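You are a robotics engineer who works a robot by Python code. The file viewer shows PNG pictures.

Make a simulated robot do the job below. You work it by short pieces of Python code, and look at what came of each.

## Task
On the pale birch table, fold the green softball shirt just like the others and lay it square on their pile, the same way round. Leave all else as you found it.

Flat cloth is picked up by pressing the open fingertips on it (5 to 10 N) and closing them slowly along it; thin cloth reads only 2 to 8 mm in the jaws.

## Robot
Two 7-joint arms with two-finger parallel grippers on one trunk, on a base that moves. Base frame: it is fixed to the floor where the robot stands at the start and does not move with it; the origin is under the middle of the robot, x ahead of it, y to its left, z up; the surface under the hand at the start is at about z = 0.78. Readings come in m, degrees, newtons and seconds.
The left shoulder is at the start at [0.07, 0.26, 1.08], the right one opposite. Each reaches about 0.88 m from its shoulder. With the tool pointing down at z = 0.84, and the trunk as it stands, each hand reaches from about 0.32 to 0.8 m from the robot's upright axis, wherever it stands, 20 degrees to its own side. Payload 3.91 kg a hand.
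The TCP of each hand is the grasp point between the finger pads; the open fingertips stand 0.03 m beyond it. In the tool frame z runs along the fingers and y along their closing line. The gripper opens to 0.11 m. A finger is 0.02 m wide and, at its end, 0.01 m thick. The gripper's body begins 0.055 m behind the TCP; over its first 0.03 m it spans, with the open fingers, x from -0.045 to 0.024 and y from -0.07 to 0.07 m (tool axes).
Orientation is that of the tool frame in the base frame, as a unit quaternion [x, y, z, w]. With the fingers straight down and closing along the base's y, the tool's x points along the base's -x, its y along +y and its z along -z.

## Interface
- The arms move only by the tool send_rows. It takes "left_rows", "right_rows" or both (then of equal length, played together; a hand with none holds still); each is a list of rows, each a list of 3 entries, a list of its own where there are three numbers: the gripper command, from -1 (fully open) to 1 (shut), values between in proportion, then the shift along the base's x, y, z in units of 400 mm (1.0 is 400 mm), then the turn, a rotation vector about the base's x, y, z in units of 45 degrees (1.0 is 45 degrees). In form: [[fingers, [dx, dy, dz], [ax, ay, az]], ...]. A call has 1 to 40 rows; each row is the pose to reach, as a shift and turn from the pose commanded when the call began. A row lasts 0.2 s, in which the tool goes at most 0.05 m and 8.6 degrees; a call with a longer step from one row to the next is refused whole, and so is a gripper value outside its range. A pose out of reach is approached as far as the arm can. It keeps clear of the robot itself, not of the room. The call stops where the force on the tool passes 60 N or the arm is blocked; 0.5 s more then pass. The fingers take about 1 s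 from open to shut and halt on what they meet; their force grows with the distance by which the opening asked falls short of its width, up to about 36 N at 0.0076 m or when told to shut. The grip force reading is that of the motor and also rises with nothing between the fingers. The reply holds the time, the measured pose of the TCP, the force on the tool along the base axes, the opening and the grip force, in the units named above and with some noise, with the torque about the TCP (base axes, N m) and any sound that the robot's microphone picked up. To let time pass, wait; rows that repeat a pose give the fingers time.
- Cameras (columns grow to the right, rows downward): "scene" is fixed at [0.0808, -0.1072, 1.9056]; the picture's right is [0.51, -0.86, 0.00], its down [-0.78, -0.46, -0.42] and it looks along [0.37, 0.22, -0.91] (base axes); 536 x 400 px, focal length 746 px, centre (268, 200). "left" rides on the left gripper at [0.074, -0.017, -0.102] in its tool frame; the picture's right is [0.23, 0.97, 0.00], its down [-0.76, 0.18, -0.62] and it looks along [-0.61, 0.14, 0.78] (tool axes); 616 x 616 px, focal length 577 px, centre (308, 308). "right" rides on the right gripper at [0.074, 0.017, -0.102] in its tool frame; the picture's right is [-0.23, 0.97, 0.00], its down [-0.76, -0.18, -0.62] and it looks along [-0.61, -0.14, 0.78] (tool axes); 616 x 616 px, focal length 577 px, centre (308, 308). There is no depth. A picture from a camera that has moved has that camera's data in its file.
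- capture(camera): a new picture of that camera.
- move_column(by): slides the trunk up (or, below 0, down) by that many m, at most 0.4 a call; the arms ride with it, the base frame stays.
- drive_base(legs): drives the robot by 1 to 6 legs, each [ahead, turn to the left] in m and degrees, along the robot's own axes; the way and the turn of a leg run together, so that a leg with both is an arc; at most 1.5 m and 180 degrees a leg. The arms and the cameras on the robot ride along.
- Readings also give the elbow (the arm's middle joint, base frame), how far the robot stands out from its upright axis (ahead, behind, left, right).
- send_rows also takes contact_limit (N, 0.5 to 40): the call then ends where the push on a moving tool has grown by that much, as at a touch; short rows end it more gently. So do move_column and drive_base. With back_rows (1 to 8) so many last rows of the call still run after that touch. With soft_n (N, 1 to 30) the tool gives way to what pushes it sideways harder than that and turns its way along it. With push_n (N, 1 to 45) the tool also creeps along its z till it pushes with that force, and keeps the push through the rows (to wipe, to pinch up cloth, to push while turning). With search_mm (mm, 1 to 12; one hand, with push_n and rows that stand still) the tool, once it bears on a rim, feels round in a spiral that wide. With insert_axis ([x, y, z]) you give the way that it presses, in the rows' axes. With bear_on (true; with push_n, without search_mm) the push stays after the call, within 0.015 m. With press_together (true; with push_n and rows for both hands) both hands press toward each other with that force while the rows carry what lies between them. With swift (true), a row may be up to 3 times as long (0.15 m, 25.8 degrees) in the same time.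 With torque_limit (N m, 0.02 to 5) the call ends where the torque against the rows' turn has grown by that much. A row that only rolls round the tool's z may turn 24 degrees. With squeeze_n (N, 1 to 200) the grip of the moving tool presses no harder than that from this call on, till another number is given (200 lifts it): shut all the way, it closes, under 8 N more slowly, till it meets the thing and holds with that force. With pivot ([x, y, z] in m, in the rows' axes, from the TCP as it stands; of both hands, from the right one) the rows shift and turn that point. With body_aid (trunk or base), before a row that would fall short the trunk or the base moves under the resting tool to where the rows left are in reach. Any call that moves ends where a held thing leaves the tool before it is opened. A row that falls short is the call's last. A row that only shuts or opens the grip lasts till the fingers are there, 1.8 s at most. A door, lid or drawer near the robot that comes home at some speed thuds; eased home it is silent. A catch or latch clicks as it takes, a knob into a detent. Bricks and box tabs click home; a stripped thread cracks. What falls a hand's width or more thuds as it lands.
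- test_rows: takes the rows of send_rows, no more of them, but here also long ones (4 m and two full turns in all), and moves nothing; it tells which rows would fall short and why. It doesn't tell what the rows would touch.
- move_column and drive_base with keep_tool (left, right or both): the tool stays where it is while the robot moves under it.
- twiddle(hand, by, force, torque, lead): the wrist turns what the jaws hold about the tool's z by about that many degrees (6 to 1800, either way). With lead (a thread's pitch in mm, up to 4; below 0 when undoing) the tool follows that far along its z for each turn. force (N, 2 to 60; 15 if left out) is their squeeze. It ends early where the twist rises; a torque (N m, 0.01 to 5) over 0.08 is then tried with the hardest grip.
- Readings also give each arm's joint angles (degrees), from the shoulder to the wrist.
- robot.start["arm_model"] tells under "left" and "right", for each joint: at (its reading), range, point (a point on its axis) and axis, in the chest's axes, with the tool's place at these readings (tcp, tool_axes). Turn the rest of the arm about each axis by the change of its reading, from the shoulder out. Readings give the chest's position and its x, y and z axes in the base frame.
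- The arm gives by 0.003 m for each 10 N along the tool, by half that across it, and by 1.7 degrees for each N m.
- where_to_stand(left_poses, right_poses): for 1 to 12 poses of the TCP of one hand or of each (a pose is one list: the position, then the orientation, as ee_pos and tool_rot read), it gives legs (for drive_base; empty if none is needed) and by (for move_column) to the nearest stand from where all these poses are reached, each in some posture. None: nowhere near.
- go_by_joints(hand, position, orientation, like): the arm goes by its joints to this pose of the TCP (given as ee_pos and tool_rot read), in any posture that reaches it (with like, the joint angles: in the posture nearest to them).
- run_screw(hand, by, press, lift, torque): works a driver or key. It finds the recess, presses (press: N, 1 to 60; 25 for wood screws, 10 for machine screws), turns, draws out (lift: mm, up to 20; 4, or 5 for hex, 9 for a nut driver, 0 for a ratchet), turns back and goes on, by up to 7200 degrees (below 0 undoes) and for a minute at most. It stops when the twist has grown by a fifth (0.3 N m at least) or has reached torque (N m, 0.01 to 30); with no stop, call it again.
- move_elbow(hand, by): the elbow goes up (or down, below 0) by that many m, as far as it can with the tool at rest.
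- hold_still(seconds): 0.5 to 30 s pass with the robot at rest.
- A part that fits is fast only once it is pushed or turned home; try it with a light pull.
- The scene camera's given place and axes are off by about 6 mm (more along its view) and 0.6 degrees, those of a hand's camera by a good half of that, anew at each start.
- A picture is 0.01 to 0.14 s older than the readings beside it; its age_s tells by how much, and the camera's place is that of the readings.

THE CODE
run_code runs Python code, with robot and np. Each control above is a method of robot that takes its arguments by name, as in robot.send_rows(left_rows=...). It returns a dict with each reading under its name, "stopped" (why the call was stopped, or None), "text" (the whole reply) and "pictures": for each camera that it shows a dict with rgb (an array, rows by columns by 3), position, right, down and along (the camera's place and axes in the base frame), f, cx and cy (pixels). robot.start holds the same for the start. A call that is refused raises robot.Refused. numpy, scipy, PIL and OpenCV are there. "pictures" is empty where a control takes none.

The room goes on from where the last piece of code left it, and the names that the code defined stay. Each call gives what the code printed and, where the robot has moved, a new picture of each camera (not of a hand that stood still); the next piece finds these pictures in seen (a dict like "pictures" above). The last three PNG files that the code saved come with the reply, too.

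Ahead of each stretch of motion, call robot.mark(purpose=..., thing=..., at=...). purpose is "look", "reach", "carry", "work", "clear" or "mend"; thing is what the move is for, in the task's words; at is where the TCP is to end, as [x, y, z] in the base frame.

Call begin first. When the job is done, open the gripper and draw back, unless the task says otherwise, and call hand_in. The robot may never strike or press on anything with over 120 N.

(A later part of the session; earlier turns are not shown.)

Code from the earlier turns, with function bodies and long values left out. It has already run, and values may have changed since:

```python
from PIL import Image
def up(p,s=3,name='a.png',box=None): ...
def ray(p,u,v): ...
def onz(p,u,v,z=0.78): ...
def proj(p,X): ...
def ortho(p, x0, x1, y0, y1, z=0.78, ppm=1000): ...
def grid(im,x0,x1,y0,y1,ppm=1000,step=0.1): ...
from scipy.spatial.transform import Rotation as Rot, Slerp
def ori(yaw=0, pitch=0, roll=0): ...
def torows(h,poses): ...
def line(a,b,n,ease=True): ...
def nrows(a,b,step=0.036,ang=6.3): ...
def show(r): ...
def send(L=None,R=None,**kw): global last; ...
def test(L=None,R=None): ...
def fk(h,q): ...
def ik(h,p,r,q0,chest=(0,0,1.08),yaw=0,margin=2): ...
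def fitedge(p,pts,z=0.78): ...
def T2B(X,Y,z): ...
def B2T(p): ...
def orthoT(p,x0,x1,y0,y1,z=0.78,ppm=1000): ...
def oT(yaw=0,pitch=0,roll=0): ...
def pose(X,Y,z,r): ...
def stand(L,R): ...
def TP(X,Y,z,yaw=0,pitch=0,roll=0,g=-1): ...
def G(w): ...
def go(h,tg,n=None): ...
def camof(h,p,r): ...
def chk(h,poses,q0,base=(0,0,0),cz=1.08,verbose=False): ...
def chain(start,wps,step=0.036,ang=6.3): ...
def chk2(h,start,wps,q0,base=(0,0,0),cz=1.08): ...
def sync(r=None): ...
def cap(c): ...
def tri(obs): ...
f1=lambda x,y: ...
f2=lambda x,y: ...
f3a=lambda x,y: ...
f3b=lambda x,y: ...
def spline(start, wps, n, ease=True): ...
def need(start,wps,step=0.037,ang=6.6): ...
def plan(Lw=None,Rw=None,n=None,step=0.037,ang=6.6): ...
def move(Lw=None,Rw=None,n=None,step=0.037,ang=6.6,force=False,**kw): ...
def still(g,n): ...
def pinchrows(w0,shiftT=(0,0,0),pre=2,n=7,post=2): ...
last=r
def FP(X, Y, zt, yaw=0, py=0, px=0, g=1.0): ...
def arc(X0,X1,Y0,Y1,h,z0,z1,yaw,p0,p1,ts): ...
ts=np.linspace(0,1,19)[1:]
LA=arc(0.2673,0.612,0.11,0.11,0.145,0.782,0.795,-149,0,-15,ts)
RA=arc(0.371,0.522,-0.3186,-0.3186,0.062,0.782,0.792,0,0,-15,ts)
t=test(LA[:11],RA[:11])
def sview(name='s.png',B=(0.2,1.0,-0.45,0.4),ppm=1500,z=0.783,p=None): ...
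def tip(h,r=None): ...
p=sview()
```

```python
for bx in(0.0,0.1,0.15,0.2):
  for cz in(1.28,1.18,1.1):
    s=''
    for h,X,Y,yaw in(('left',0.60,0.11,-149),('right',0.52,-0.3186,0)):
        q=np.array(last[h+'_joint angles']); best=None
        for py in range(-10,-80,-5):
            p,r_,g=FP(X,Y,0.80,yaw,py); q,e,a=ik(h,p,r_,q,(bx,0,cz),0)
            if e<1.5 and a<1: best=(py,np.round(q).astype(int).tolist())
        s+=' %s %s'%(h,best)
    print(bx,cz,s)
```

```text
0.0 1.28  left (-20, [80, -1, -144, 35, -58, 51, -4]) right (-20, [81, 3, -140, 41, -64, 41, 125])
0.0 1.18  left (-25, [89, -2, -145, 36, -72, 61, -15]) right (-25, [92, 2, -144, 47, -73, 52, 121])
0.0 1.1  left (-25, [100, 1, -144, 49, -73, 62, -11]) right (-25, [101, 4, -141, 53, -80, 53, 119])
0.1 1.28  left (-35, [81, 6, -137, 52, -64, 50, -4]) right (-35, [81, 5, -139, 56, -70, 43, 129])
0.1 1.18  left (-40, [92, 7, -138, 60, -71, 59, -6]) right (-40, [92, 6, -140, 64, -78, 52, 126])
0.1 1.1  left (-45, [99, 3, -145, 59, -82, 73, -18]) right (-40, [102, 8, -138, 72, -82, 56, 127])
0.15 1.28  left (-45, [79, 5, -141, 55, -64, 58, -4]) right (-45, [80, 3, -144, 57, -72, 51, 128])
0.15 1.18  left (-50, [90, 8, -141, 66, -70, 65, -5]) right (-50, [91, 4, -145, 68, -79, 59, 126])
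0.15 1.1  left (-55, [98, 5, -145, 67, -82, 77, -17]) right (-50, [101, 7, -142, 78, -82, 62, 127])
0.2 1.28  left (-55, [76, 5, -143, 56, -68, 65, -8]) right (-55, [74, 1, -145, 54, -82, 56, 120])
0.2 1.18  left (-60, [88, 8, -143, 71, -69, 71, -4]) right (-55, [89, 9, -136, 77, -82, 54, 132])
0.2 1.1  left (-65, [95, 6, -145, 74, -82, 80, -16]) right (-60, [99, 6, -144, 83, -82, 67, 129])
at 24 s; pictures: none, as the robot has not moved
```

```python
robot.mark(purpose='work',thing='fold the near side of the green softball shirt',at=np.round(last['left_ee_pos'],3).tolist())
last=robot.move_column(by=-0.16,keep_tool='both'); show(last)
if last['stopped'] is None:
    last=robot.drive_base(legs=[[0.195,0]],keep_tool='both'); show(last); print(last['text'][-400:])
sync(); print(tip('left'),tip('right'))
p=sview()
```

```text
left [0.5747 0.1989 0.8316] [ 0.929  0.333 -0.157 -0.032] F [0.0, -0.4, 0.4] w 0.0035 gf 36.1 J [98.2, 11.9, -121.7, 62.8, -77.1, 36.3, -2.8] elb [0.444, 0.312, 1.16]
right [ 0.5567 -0.2369  0.8265] [-0.075  0.978 -0.014 -0.195] F [0.3, 0.3, -0.4] w 0.004 gf 35.9 J [98.1, 12.0, -125.4, 62.7, -82.4, 36.6, 125.0] elb [0.444, -0.314, 1.157]
stopped None t 26.5 base [0.0015, 0.0022, -0.3] chest [0.0002, 0.0001, 1.1221]
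left [0.5739 0.1975 0.831 ] [ 0.929  0.332 -0.157 -0.032] F [0.0, -0.3, 0.5] w 0.0035 gf 35.7 J [96.3, 31.6, -107.0, 121.0, -73.4, 16.0, 38.0] elb [0.601, 0.433, 1.148]
right [ 0.5556 -0.2375  0.8253] [-0.074  0.978 -0.014 -0.195] F [0.2, 0.5, 0.0] w 0.004 gf 35.9 J [96.2, 32.9, -109.5, 121.8, -78.0, 18.1, 168.1] elb [0.596, -0.442, 1.146]
stopped None t 31.0 base [0.1938, 0.0038, -0.2] chest [0.1943, 0.0, 1.1199]
-0.03]
right_gripper_width: 0.004
right_grip_force: 35.9
right_joint angles: [96.2, 32.9, -109.5, 121.8, -78.0, 18.1, 168.1]
right_elbow: [0.596, -0.442, 1.146]
trunk travel left (down, up): [-0.63, 0.31]
robot x, y, heading: [0.1938, 0.0038, -0.2]
stands out: [0.49, 0.28, 0.5, 0.52]
chest position: [0.1943, 0.0, 1.1199]
chest axes: [[1.0, -0.0014, -0.0005], [0.0014, 1.0, 0.0], [0.0005, 0.0, 1.0]]
[0.5875 0.1095 0.8025] [ 0.5023 -0.3179  0.7976]
at 31 s; pictures: scene, s.png
```

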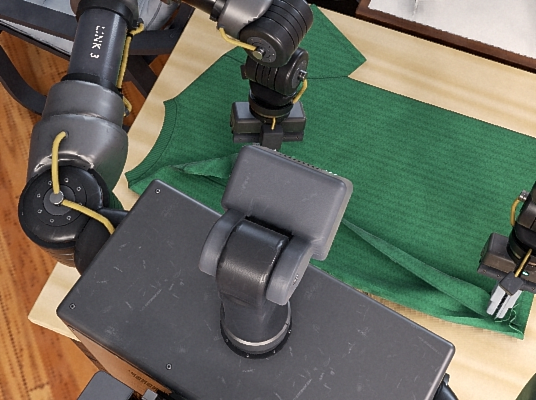

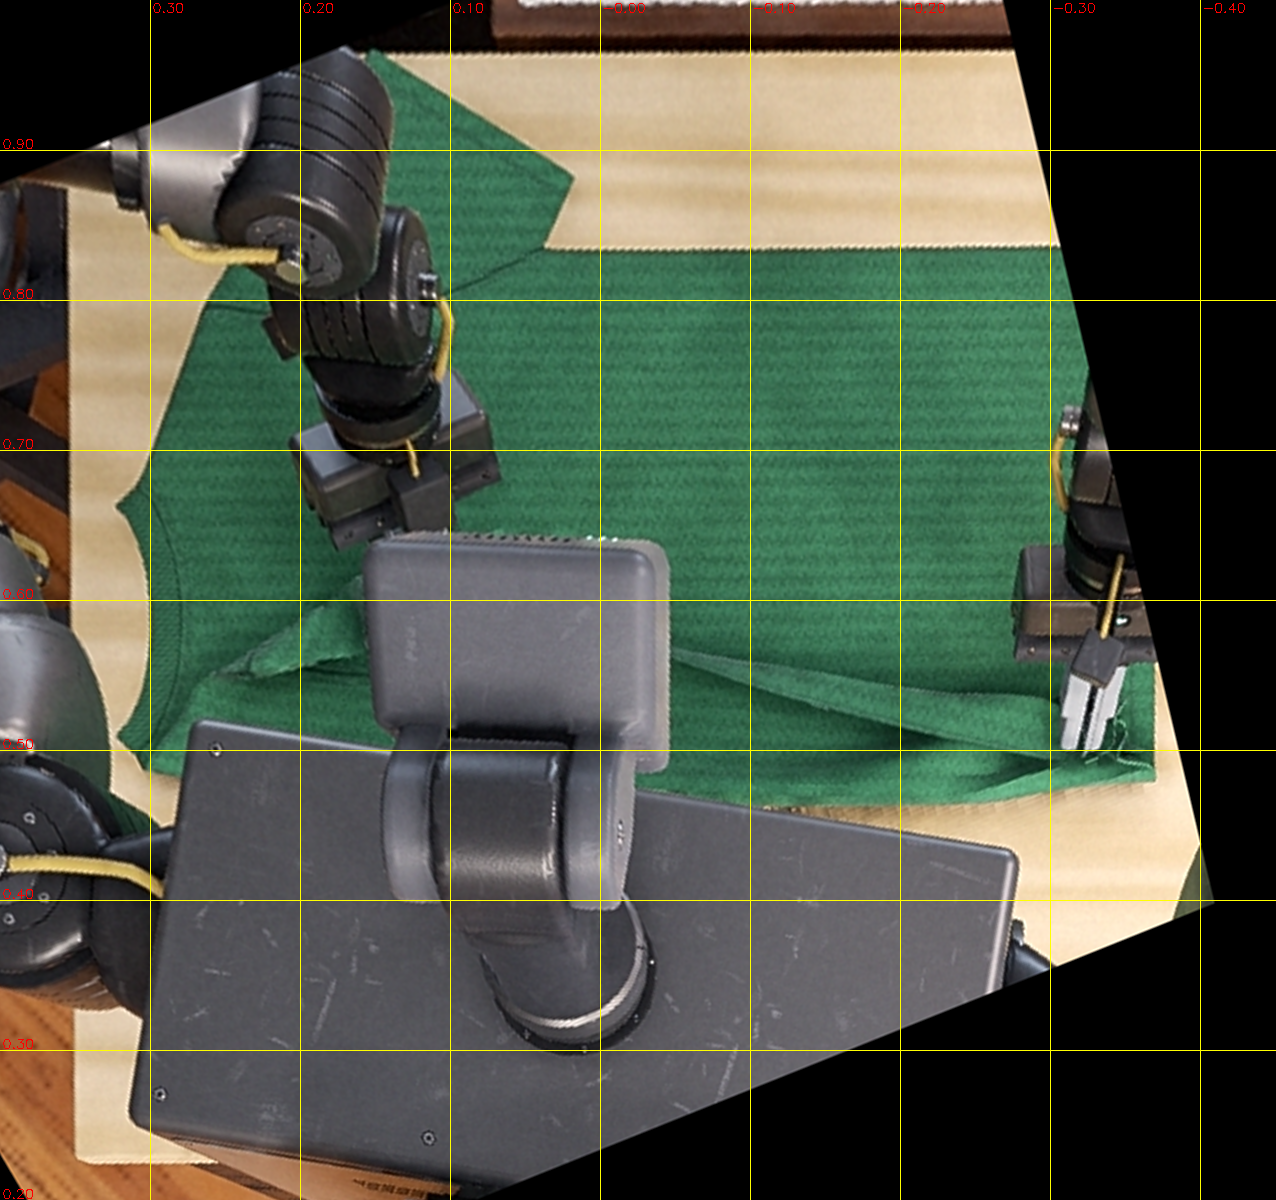

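```python
def camz(h,ps): return round(float(camof(h,ps[0],ps[1])['position'][2]),3)
for py in(-55,-65,-75):
    Lw=[FP(0.52,0.115,0.875,-149,(py-18)/2),FP(0.43,0.12,0.905,-149,py),FP(0.50,0.115,0.885,-149,py),FP(0.555,0.11,0.83,-149,py)]
    Rw=[FP(0.475,-0.322,0.83,0,(py-22)/2),FP(0.435,-0.325,0.84,0,py),FP(0.455,-0.325,0.838,0,py),FP(0.47,-0.325,0.826,0,py)]
    L,R=plan(Lw,Rw); print(py,len(L),test(L,R),camz('left',Lw[-1]))
```

```text
-55 10 every row is in reach 0.861
-65 12 every row is in reach 0.836
-75 13 right hand would fall short: row 12, 13 (row 12: joint 3, 5 at its end (1 is at the shoulder); short by 0.013 m and 0.0 degrees; the last pose is in reach with the trunk moved by -0.5 m; with body_aid the robot looks for a place from which the rows are in reach) 0.811
at 31 s; pictures: scene
```

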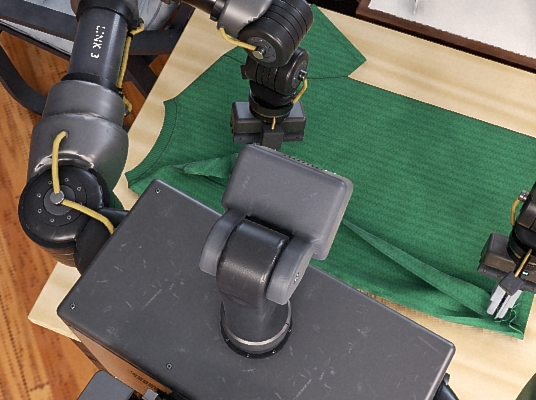

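```python
py=-70
robot.mark(purpose='mend',thing='near crease of the green softball shirt',at=FP(0.555,0.11,0.83,-149,py)[0].round(3).tolist())
r=move([FP(0.52,0.115,0.872,-149,-42),FP(0.43,0.12,0.90,-149,py)],[FP(0.475,-0.322,0.83,0,-44),FP(0.435,-0.325,0.84,0,py)],n=11)
p=sview()
```

```text
left [0.4349 0.1876 0.9109] [ 0.77   0.279 -0.562 -0.112] F [0.7, -0.5, 0.2] w 0.0035 gf 35.7 J [89.7, 35.4, -106.0, 123.7, -65.2, 60.3, 43.1] elb [0.59, 0.454, 1.11]
right [ 0.5066 -0.2513  0.8502] [-0.06   0.817 -0.044 -0.571] F [0.4, 0.4, -1.7] w 0.004 gf 35.9 J [99.6, 12.1, -142.3, 100.3, -75.0, 66.6, 141.6] elb [0.636, -0.321, 1.158]
stopped None t 34.1 base [0.1936, 0.0038, -0.2] chest [0.1938, 0.0002, 1.1197]
at 34 s; pictures: scene, right, left, s.png
```

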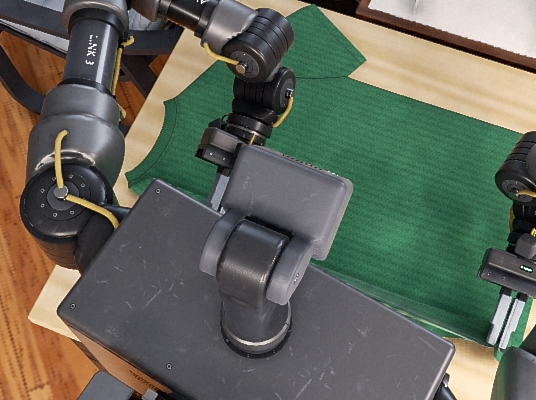

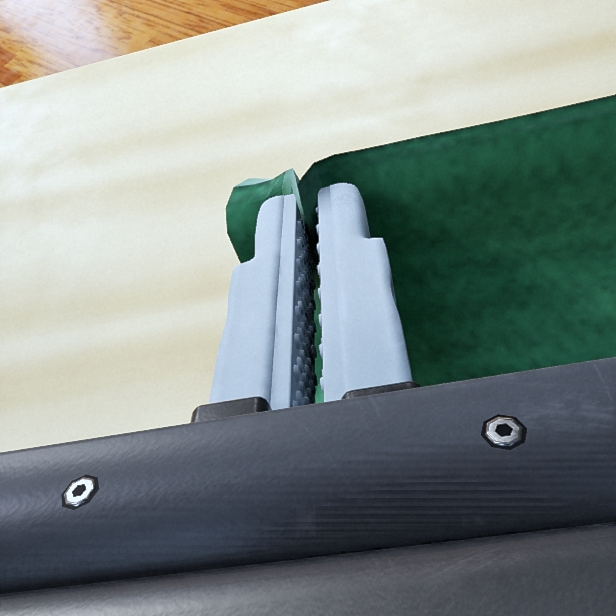

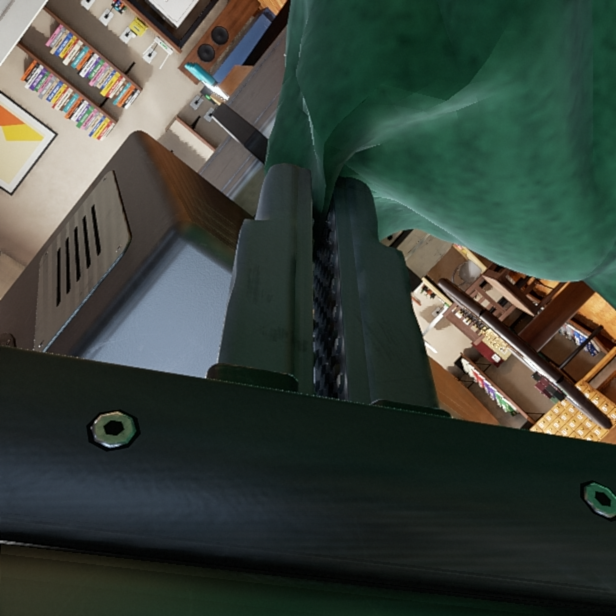

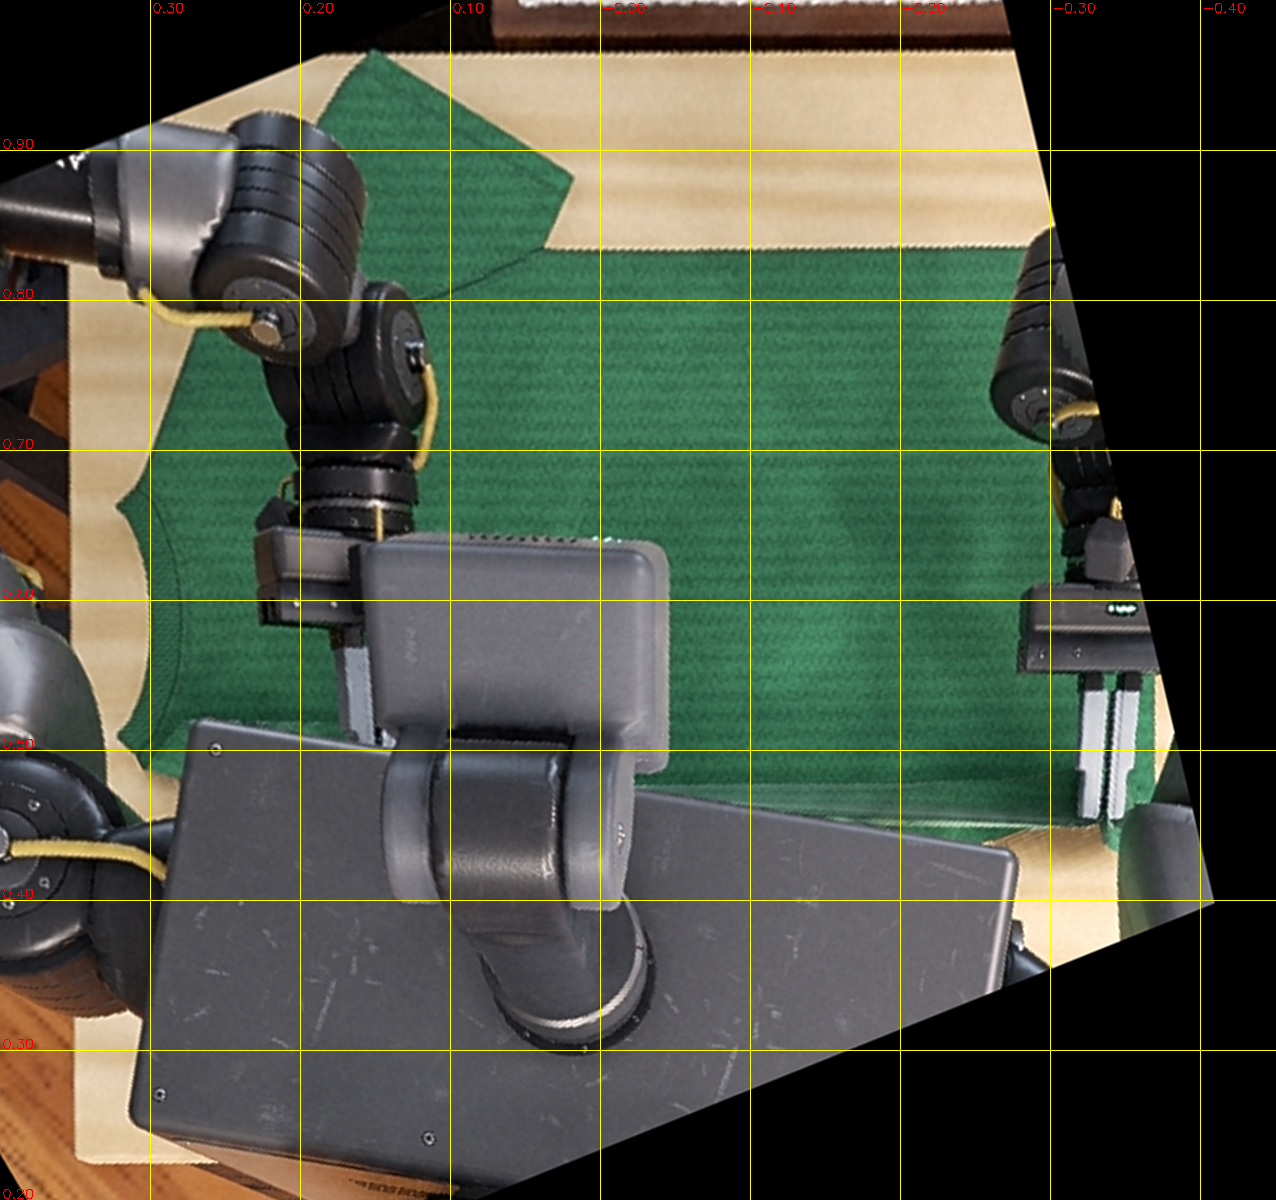

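```python
up(p,10,'z1.png',(115,150,225,230)); up(p,9,'z2.png',(380,270,536,380))
```

```text
at 34 s; pictures: z1.png, z2.png
```

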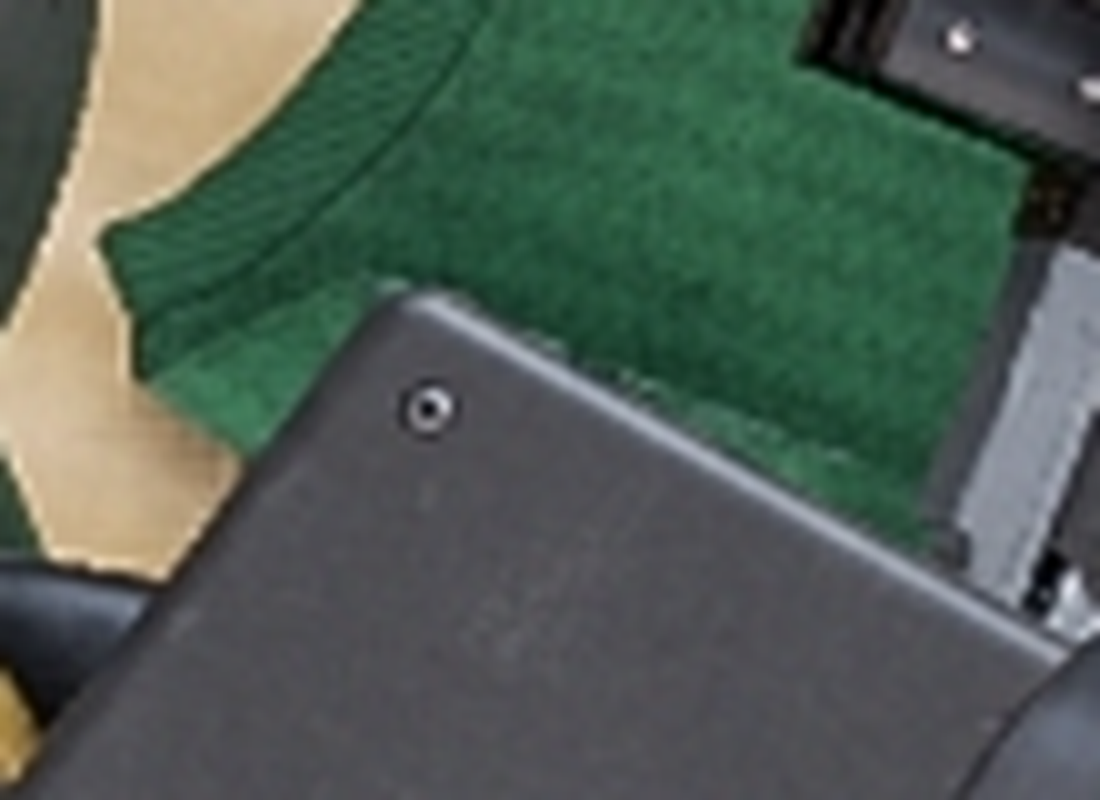

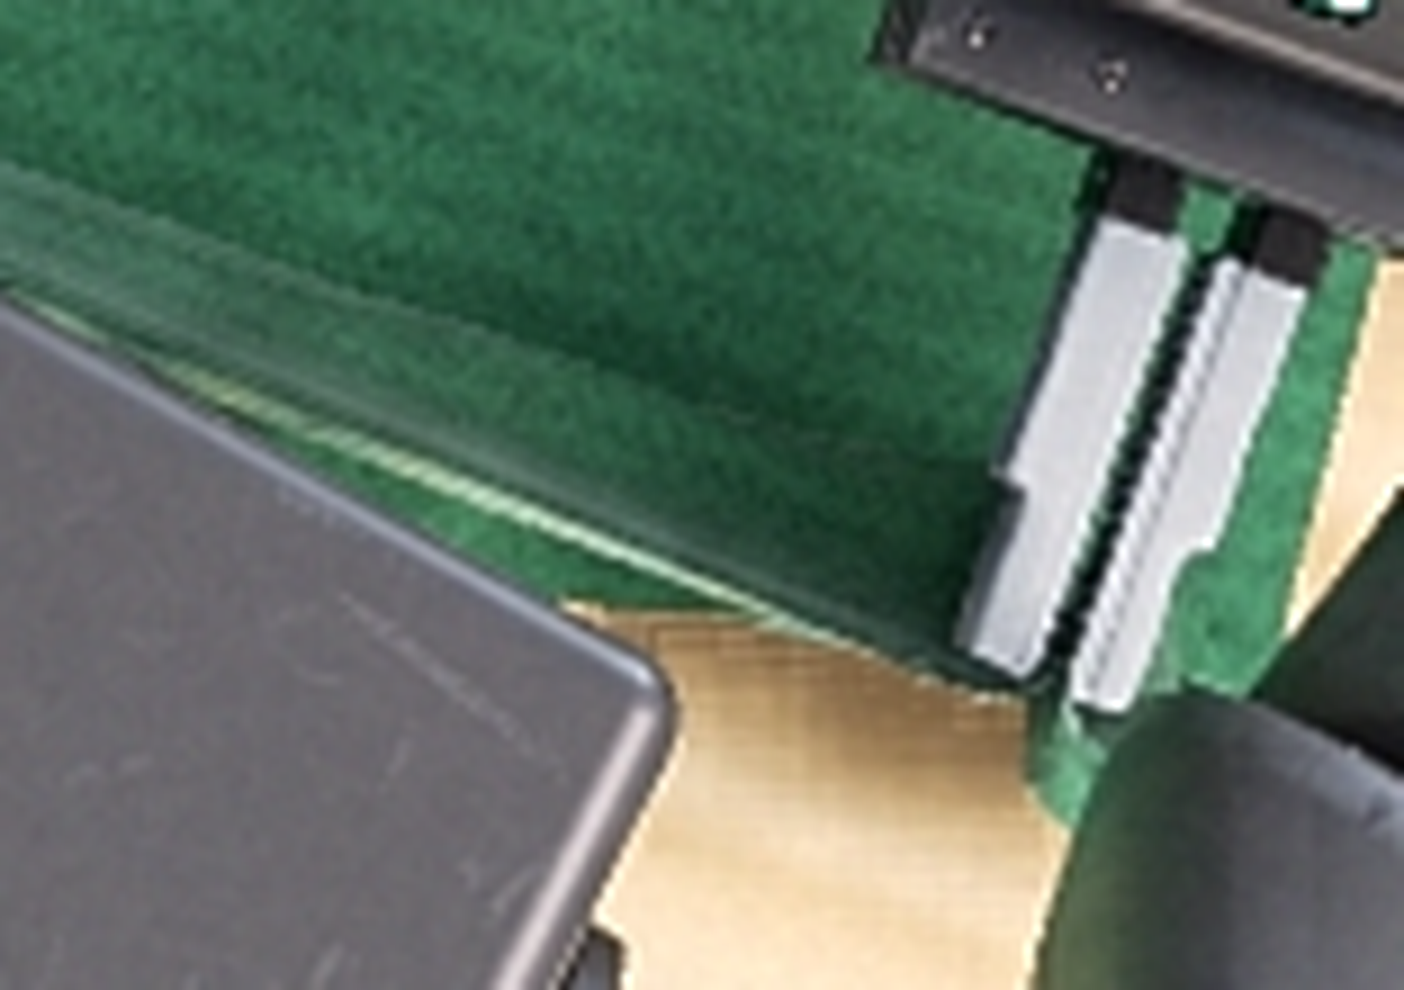

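```python
r=move([FP(0.37,0.115,0.885,-149,-66),FP(0.315,0.105,0.845,-149,-60)],[FP(0.425,-0.325,0.835,0,-68)],n=6)
p=sview(); up(p,10,'z1.png',(100,150,210,240))
```

```text
left [0.3213 0.1547 0.86  ] [ 0.815  0.294 -0.49  -0.099] F [0.5, -0.2, 0.6] w 0.0035 gf 36.1 J [80.0, 30.2, -107.4, 143.7, -52.0, 28.6, 64.9] elb [0.599, 0.424, 1.052]
right [ 0.4962 -0.2542  0.8463] [-0.059  0.826 -0.042 -0.558] F [0.1, 0.3, -1.3] w 0.004 gf 35.6 J [99.1, 15.4, -139.3, 103.8, -73.4, 62.7, 146.6] elb [0.632, -0.342, 1.156]
stopped None t 36.1 base [0.1937, 0.0038, -0.2] chest [0.1939, -0.0002, 1.1204]
at 36 s; pictures: scene, right, left, s.png, z1.png
```

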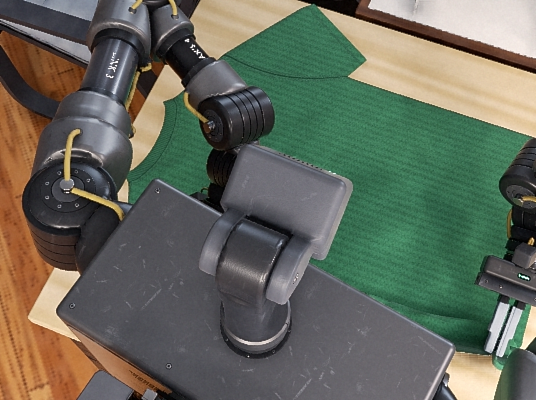

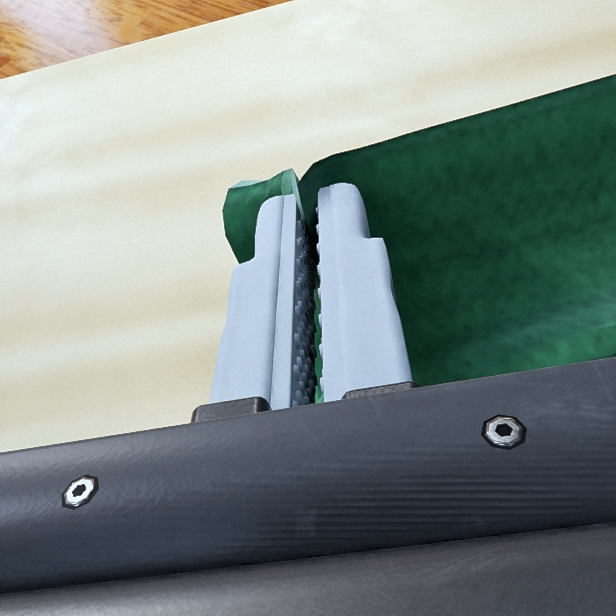

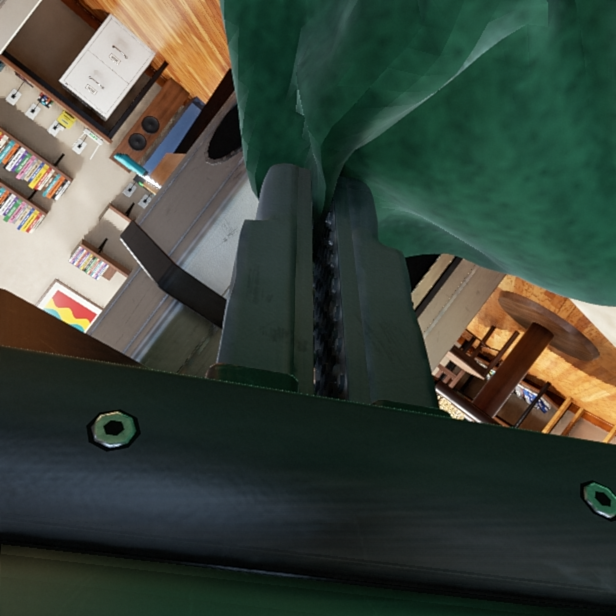

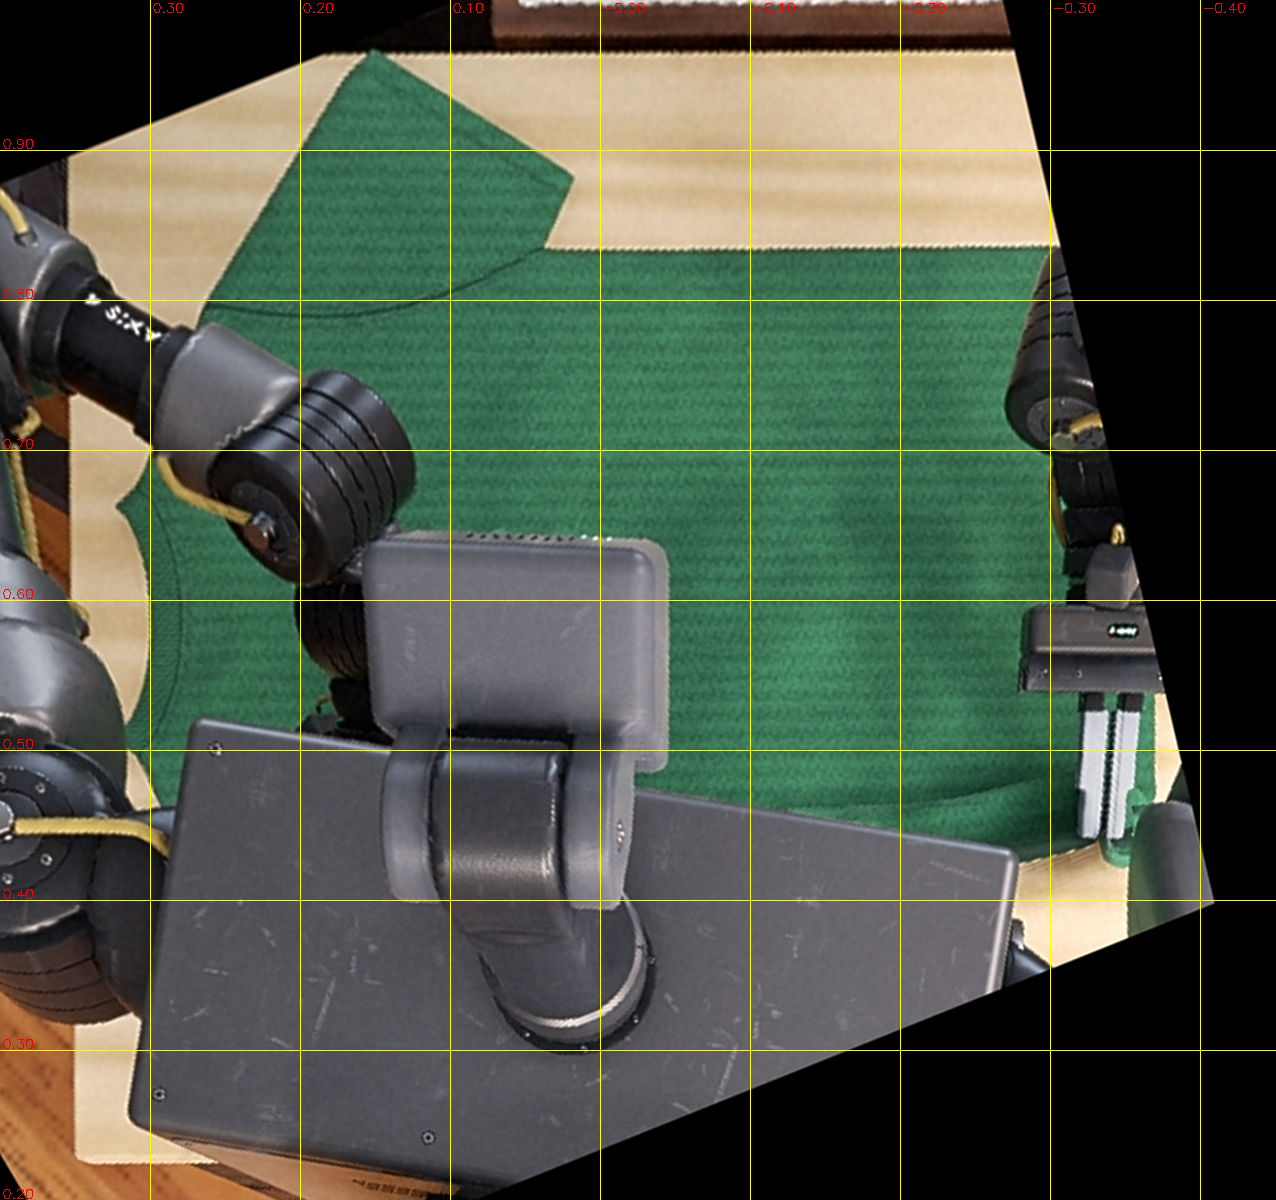

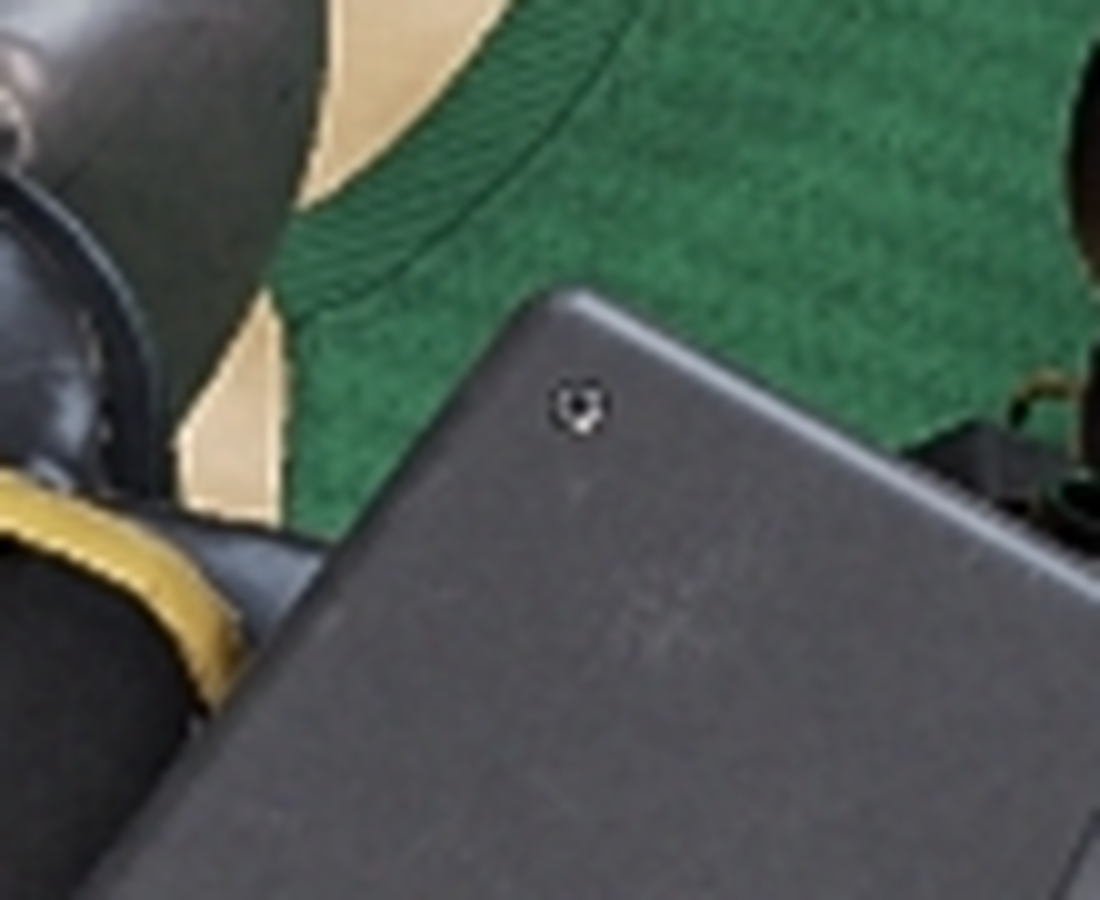

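```python
robot.mark(purpose='work',thing='fold the near side of the green softball shirt',at=FP(0.545,0.115,0.83,-149,-70)[0].round(3).tolist())
r=move([FP(0.38,0.112,0.878,-149,-68),FP(0.45,0.117,0.882,-149,-70),FP(0.51,0.117,0.86,-149,-70),FP(0.545,0.115,0.83,-149,-70)],[FP(0.45,-0.323,0.838,0,-70),FP(0.472,-0.323,0.826,0,-70)],n=13)
p=sview(); up(p,10,'z1.png',(100,150,240,240)); up(p,7,'z2.png',(320,220,536,380))
```

```text
left [0.549  0.1993 0.8405] [ 0.773  0.278 -0.56  -0.111] F [0.5, -0.4, 0.7] w 0.0035 gf 35.4 J [95.1, 15.6, -134.4, 88.7, -74.0, 73.5, 2.3] elb [0.635, 0.34, 1.13]
right [ 0.5404 -0.244   0.8363] [-0.062  0.818 -0.041 -0.57 ] F [0.3, 0.2, -1.2] w 0.004 gf 36.2 J [97.1, 5.2, -147.4, 88.1, -82.7, 71.5, 126.6] elb [0.642, -0.278, 1.139]
stopped None t 39.7 base [0.1936, 0.0038, -0.2] chest [0.1937, 0.0001, 1.1185]
at 40 s; pictures: scene, right, left, s.png, z1.png, z2.png
```

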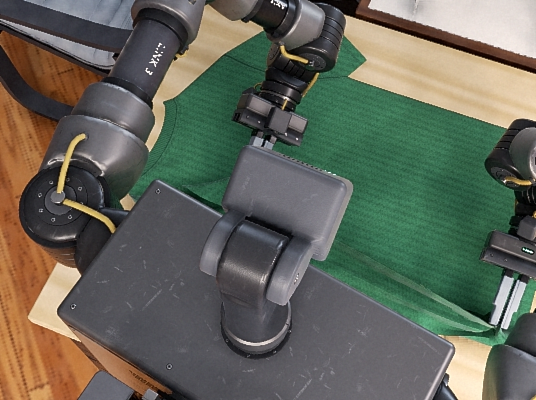

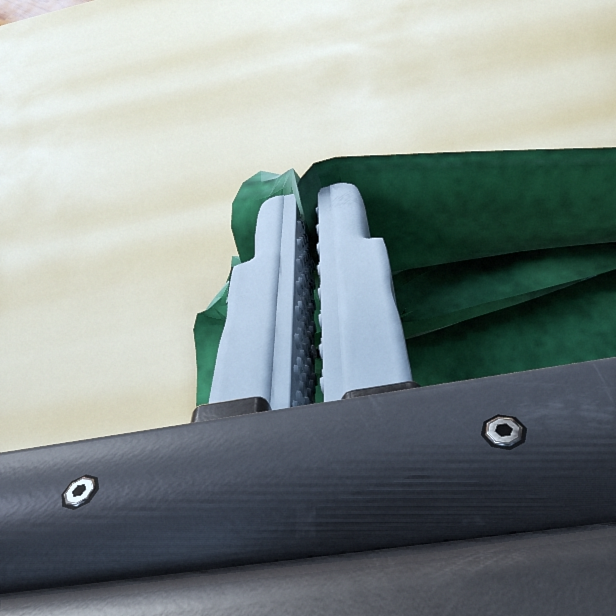

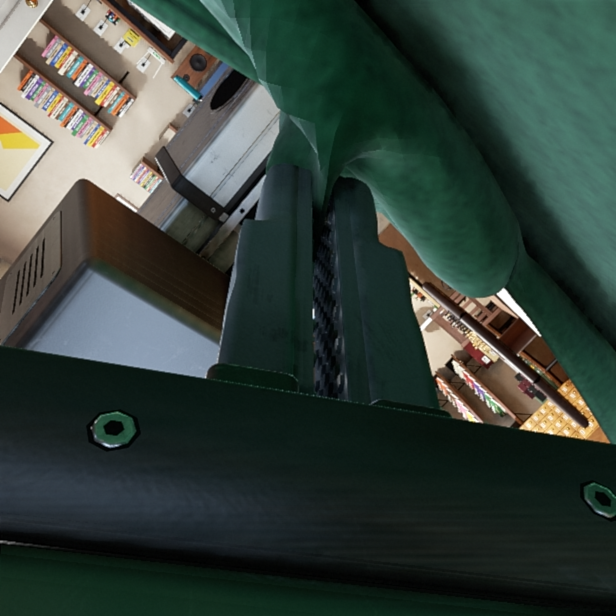

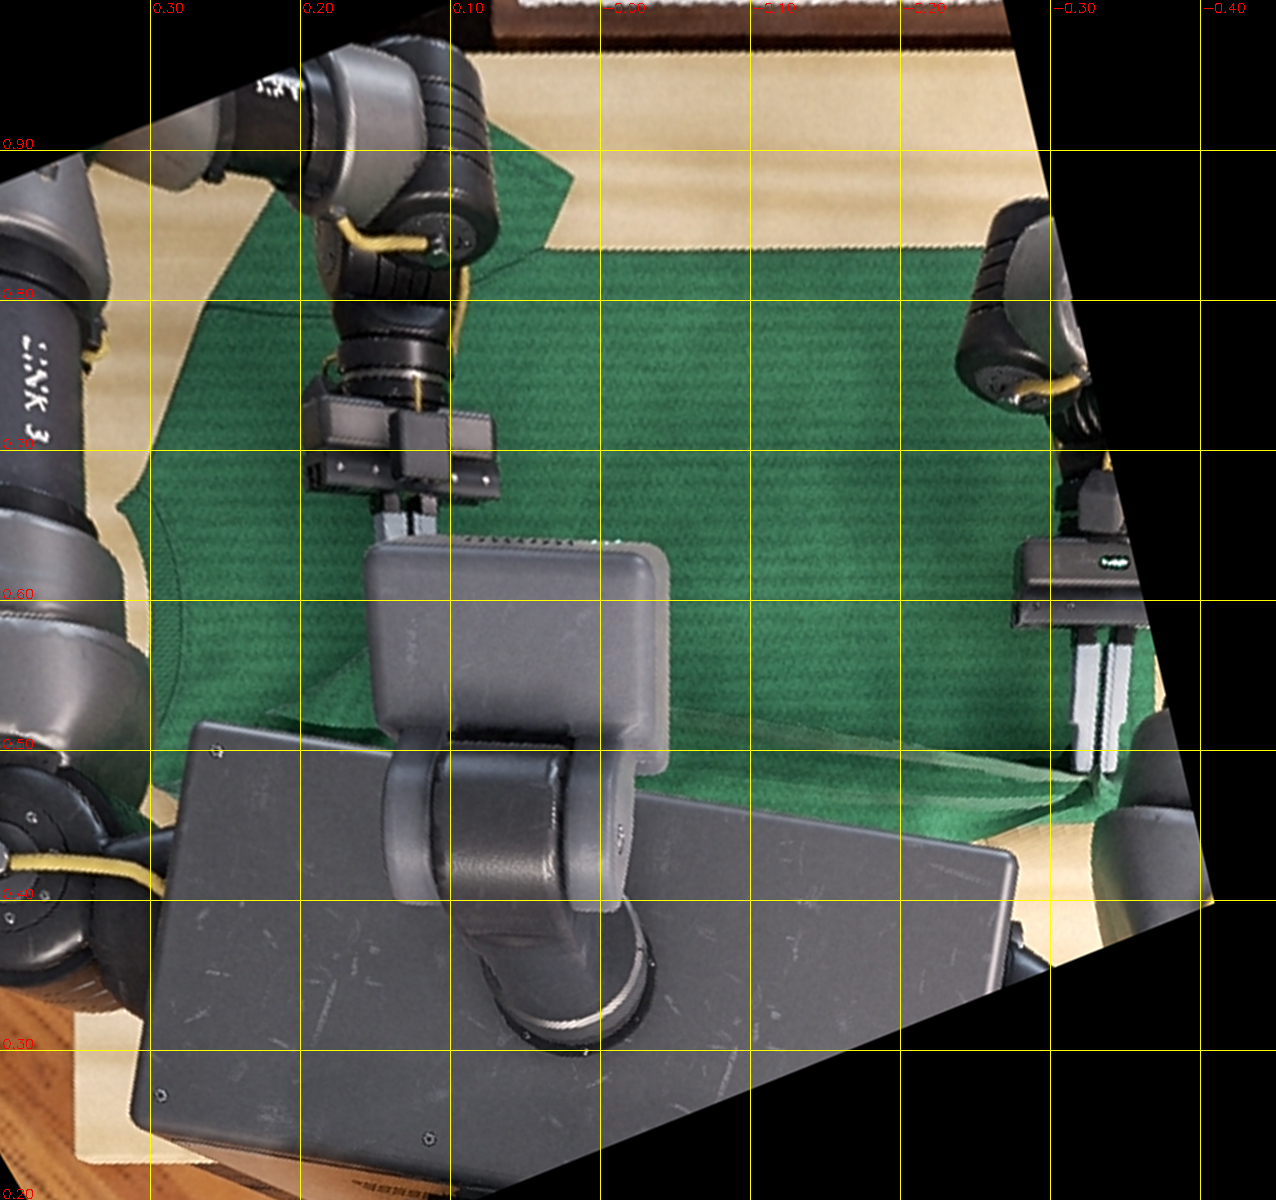

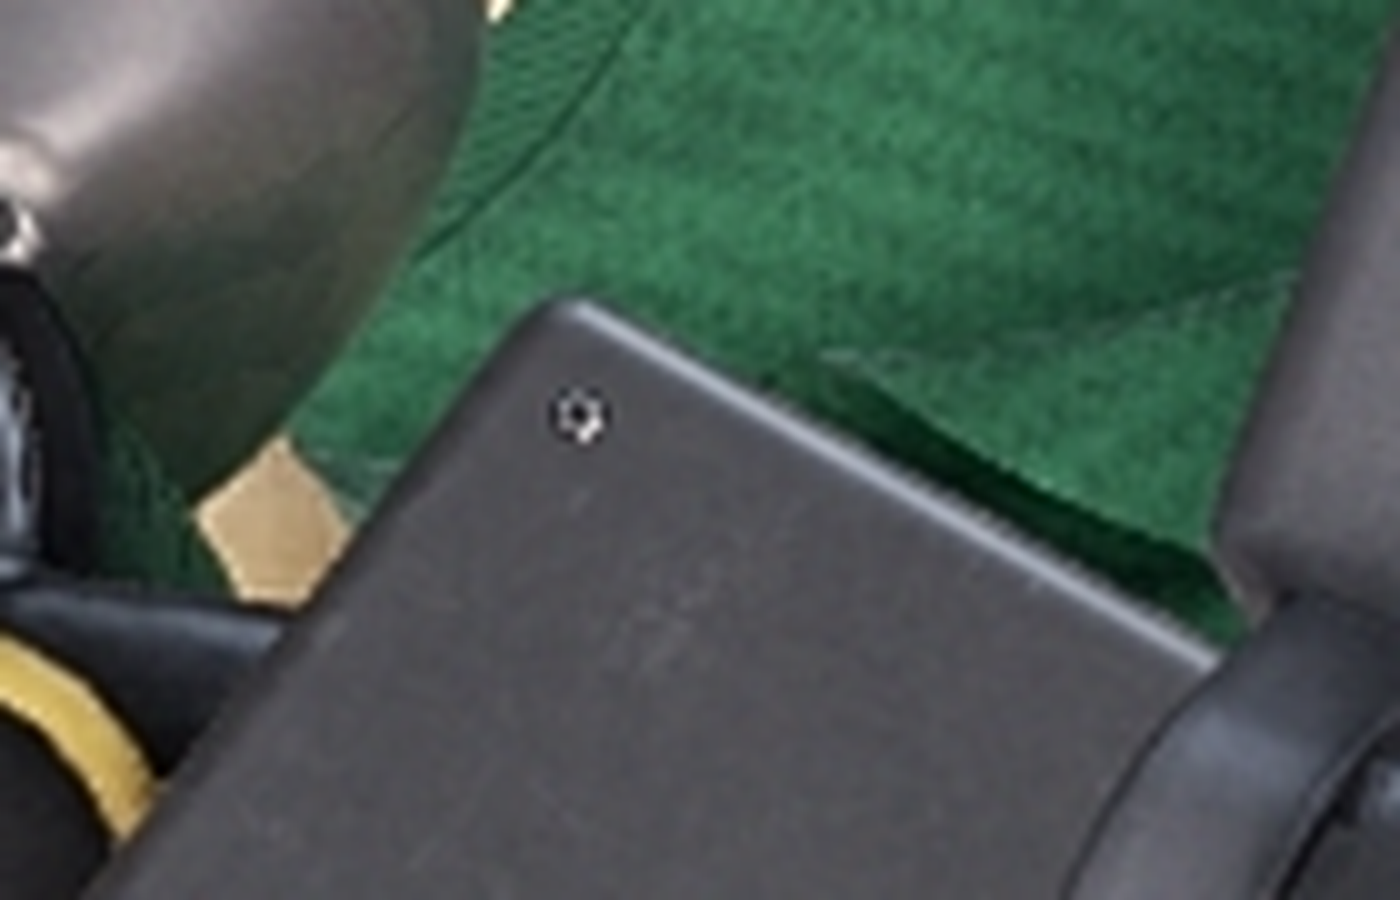

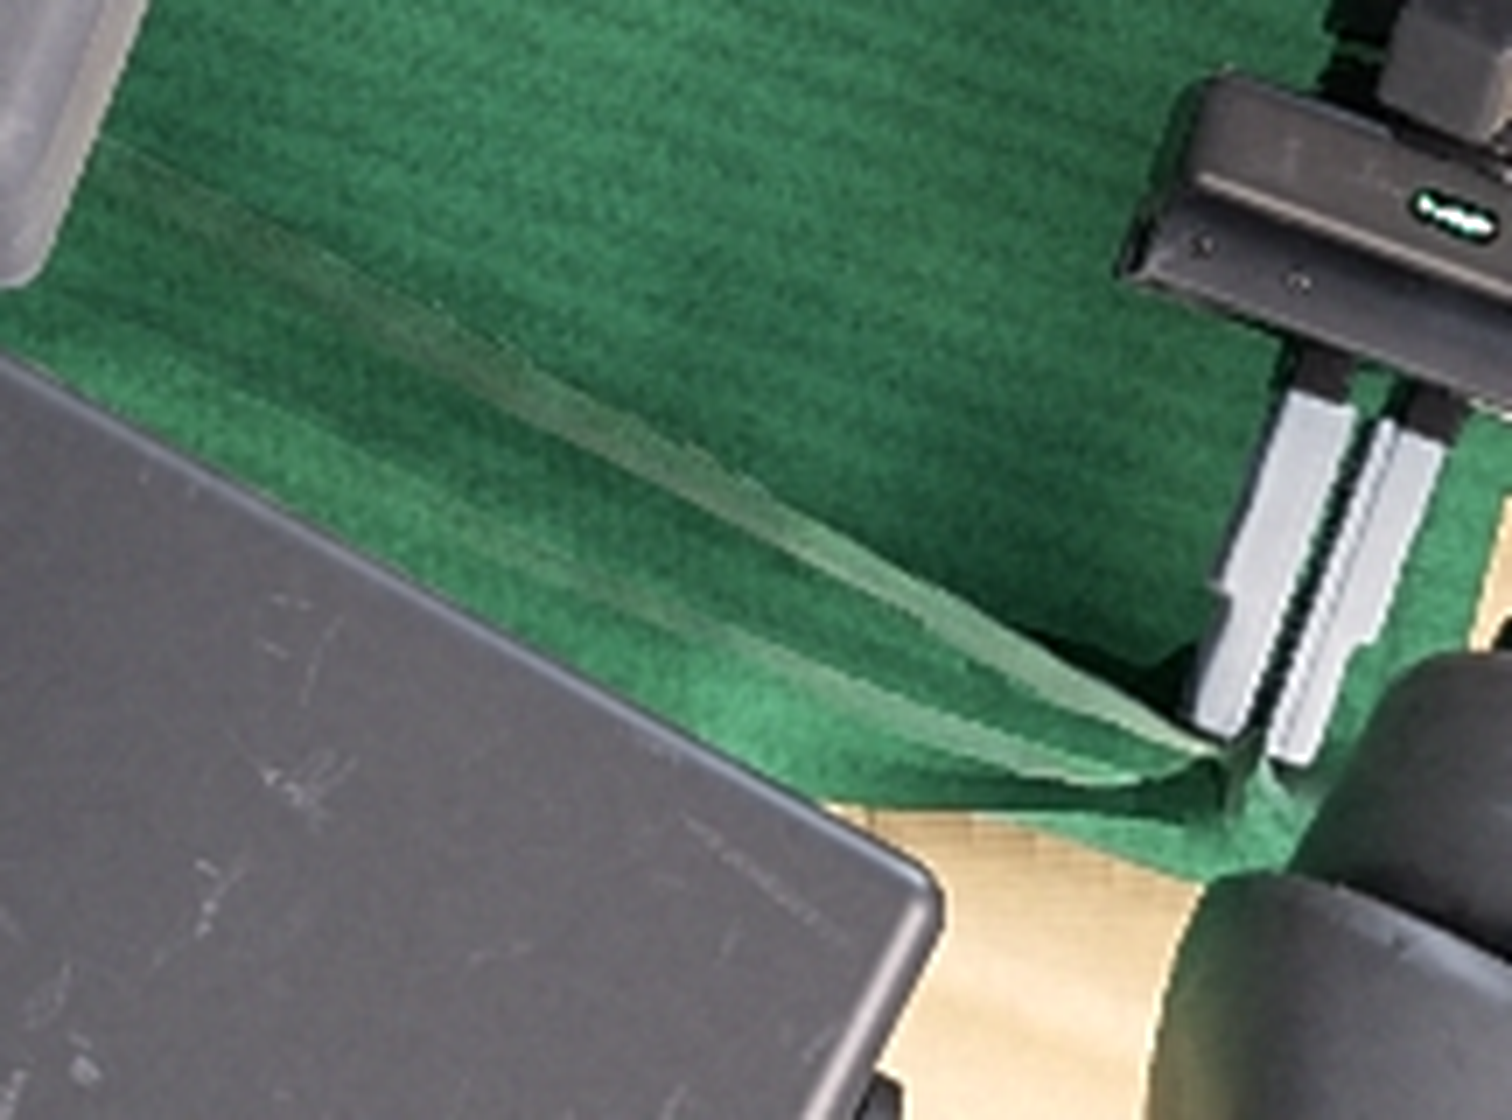

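```python
print(camz('left',FP(0.572,0.115,0.824,-149,-67)))
r=move([FP(0.572,0.115,0.824,-149,-67)],[FP(0.498,-0.325,0.822,0,-63)],n=4)
p=sview(); up(p,10,'z1.png',(100,150,240,240)); up(p,7,'z2.png',(320,220,536,380))
```

```text
0.825
left [0.575  0.2035 0.836 ] [ 0.785  0.281 -0.541 -0.109] F [0.4, -0.5, 0.5] w 0.0035 gf 35.9 J [96.6, 10.9, -141.3, 82.4, -73.3, 77.1, -3.7] elb [0.64, 0.312, 1.139]
right [ 0.5666 -0.2424  0.8362] [-0.063  0.851 -0.041 -0.52 ] F [0.3, 0.2, -1.6] w 0.004 gf 35.8 J [99.3, 5.9, -146.4, 86.2, -79.7, 68.3, 129.7] elb [0.641, -0.283, 1.156]
stopped None t 41.2 base [0.1936, 0.0038, -0.2] chest [0.1936, 0.0002, 1.1203]
at 41 s; pictures: scene, right, left, s.png, z1.png, z2.png
```

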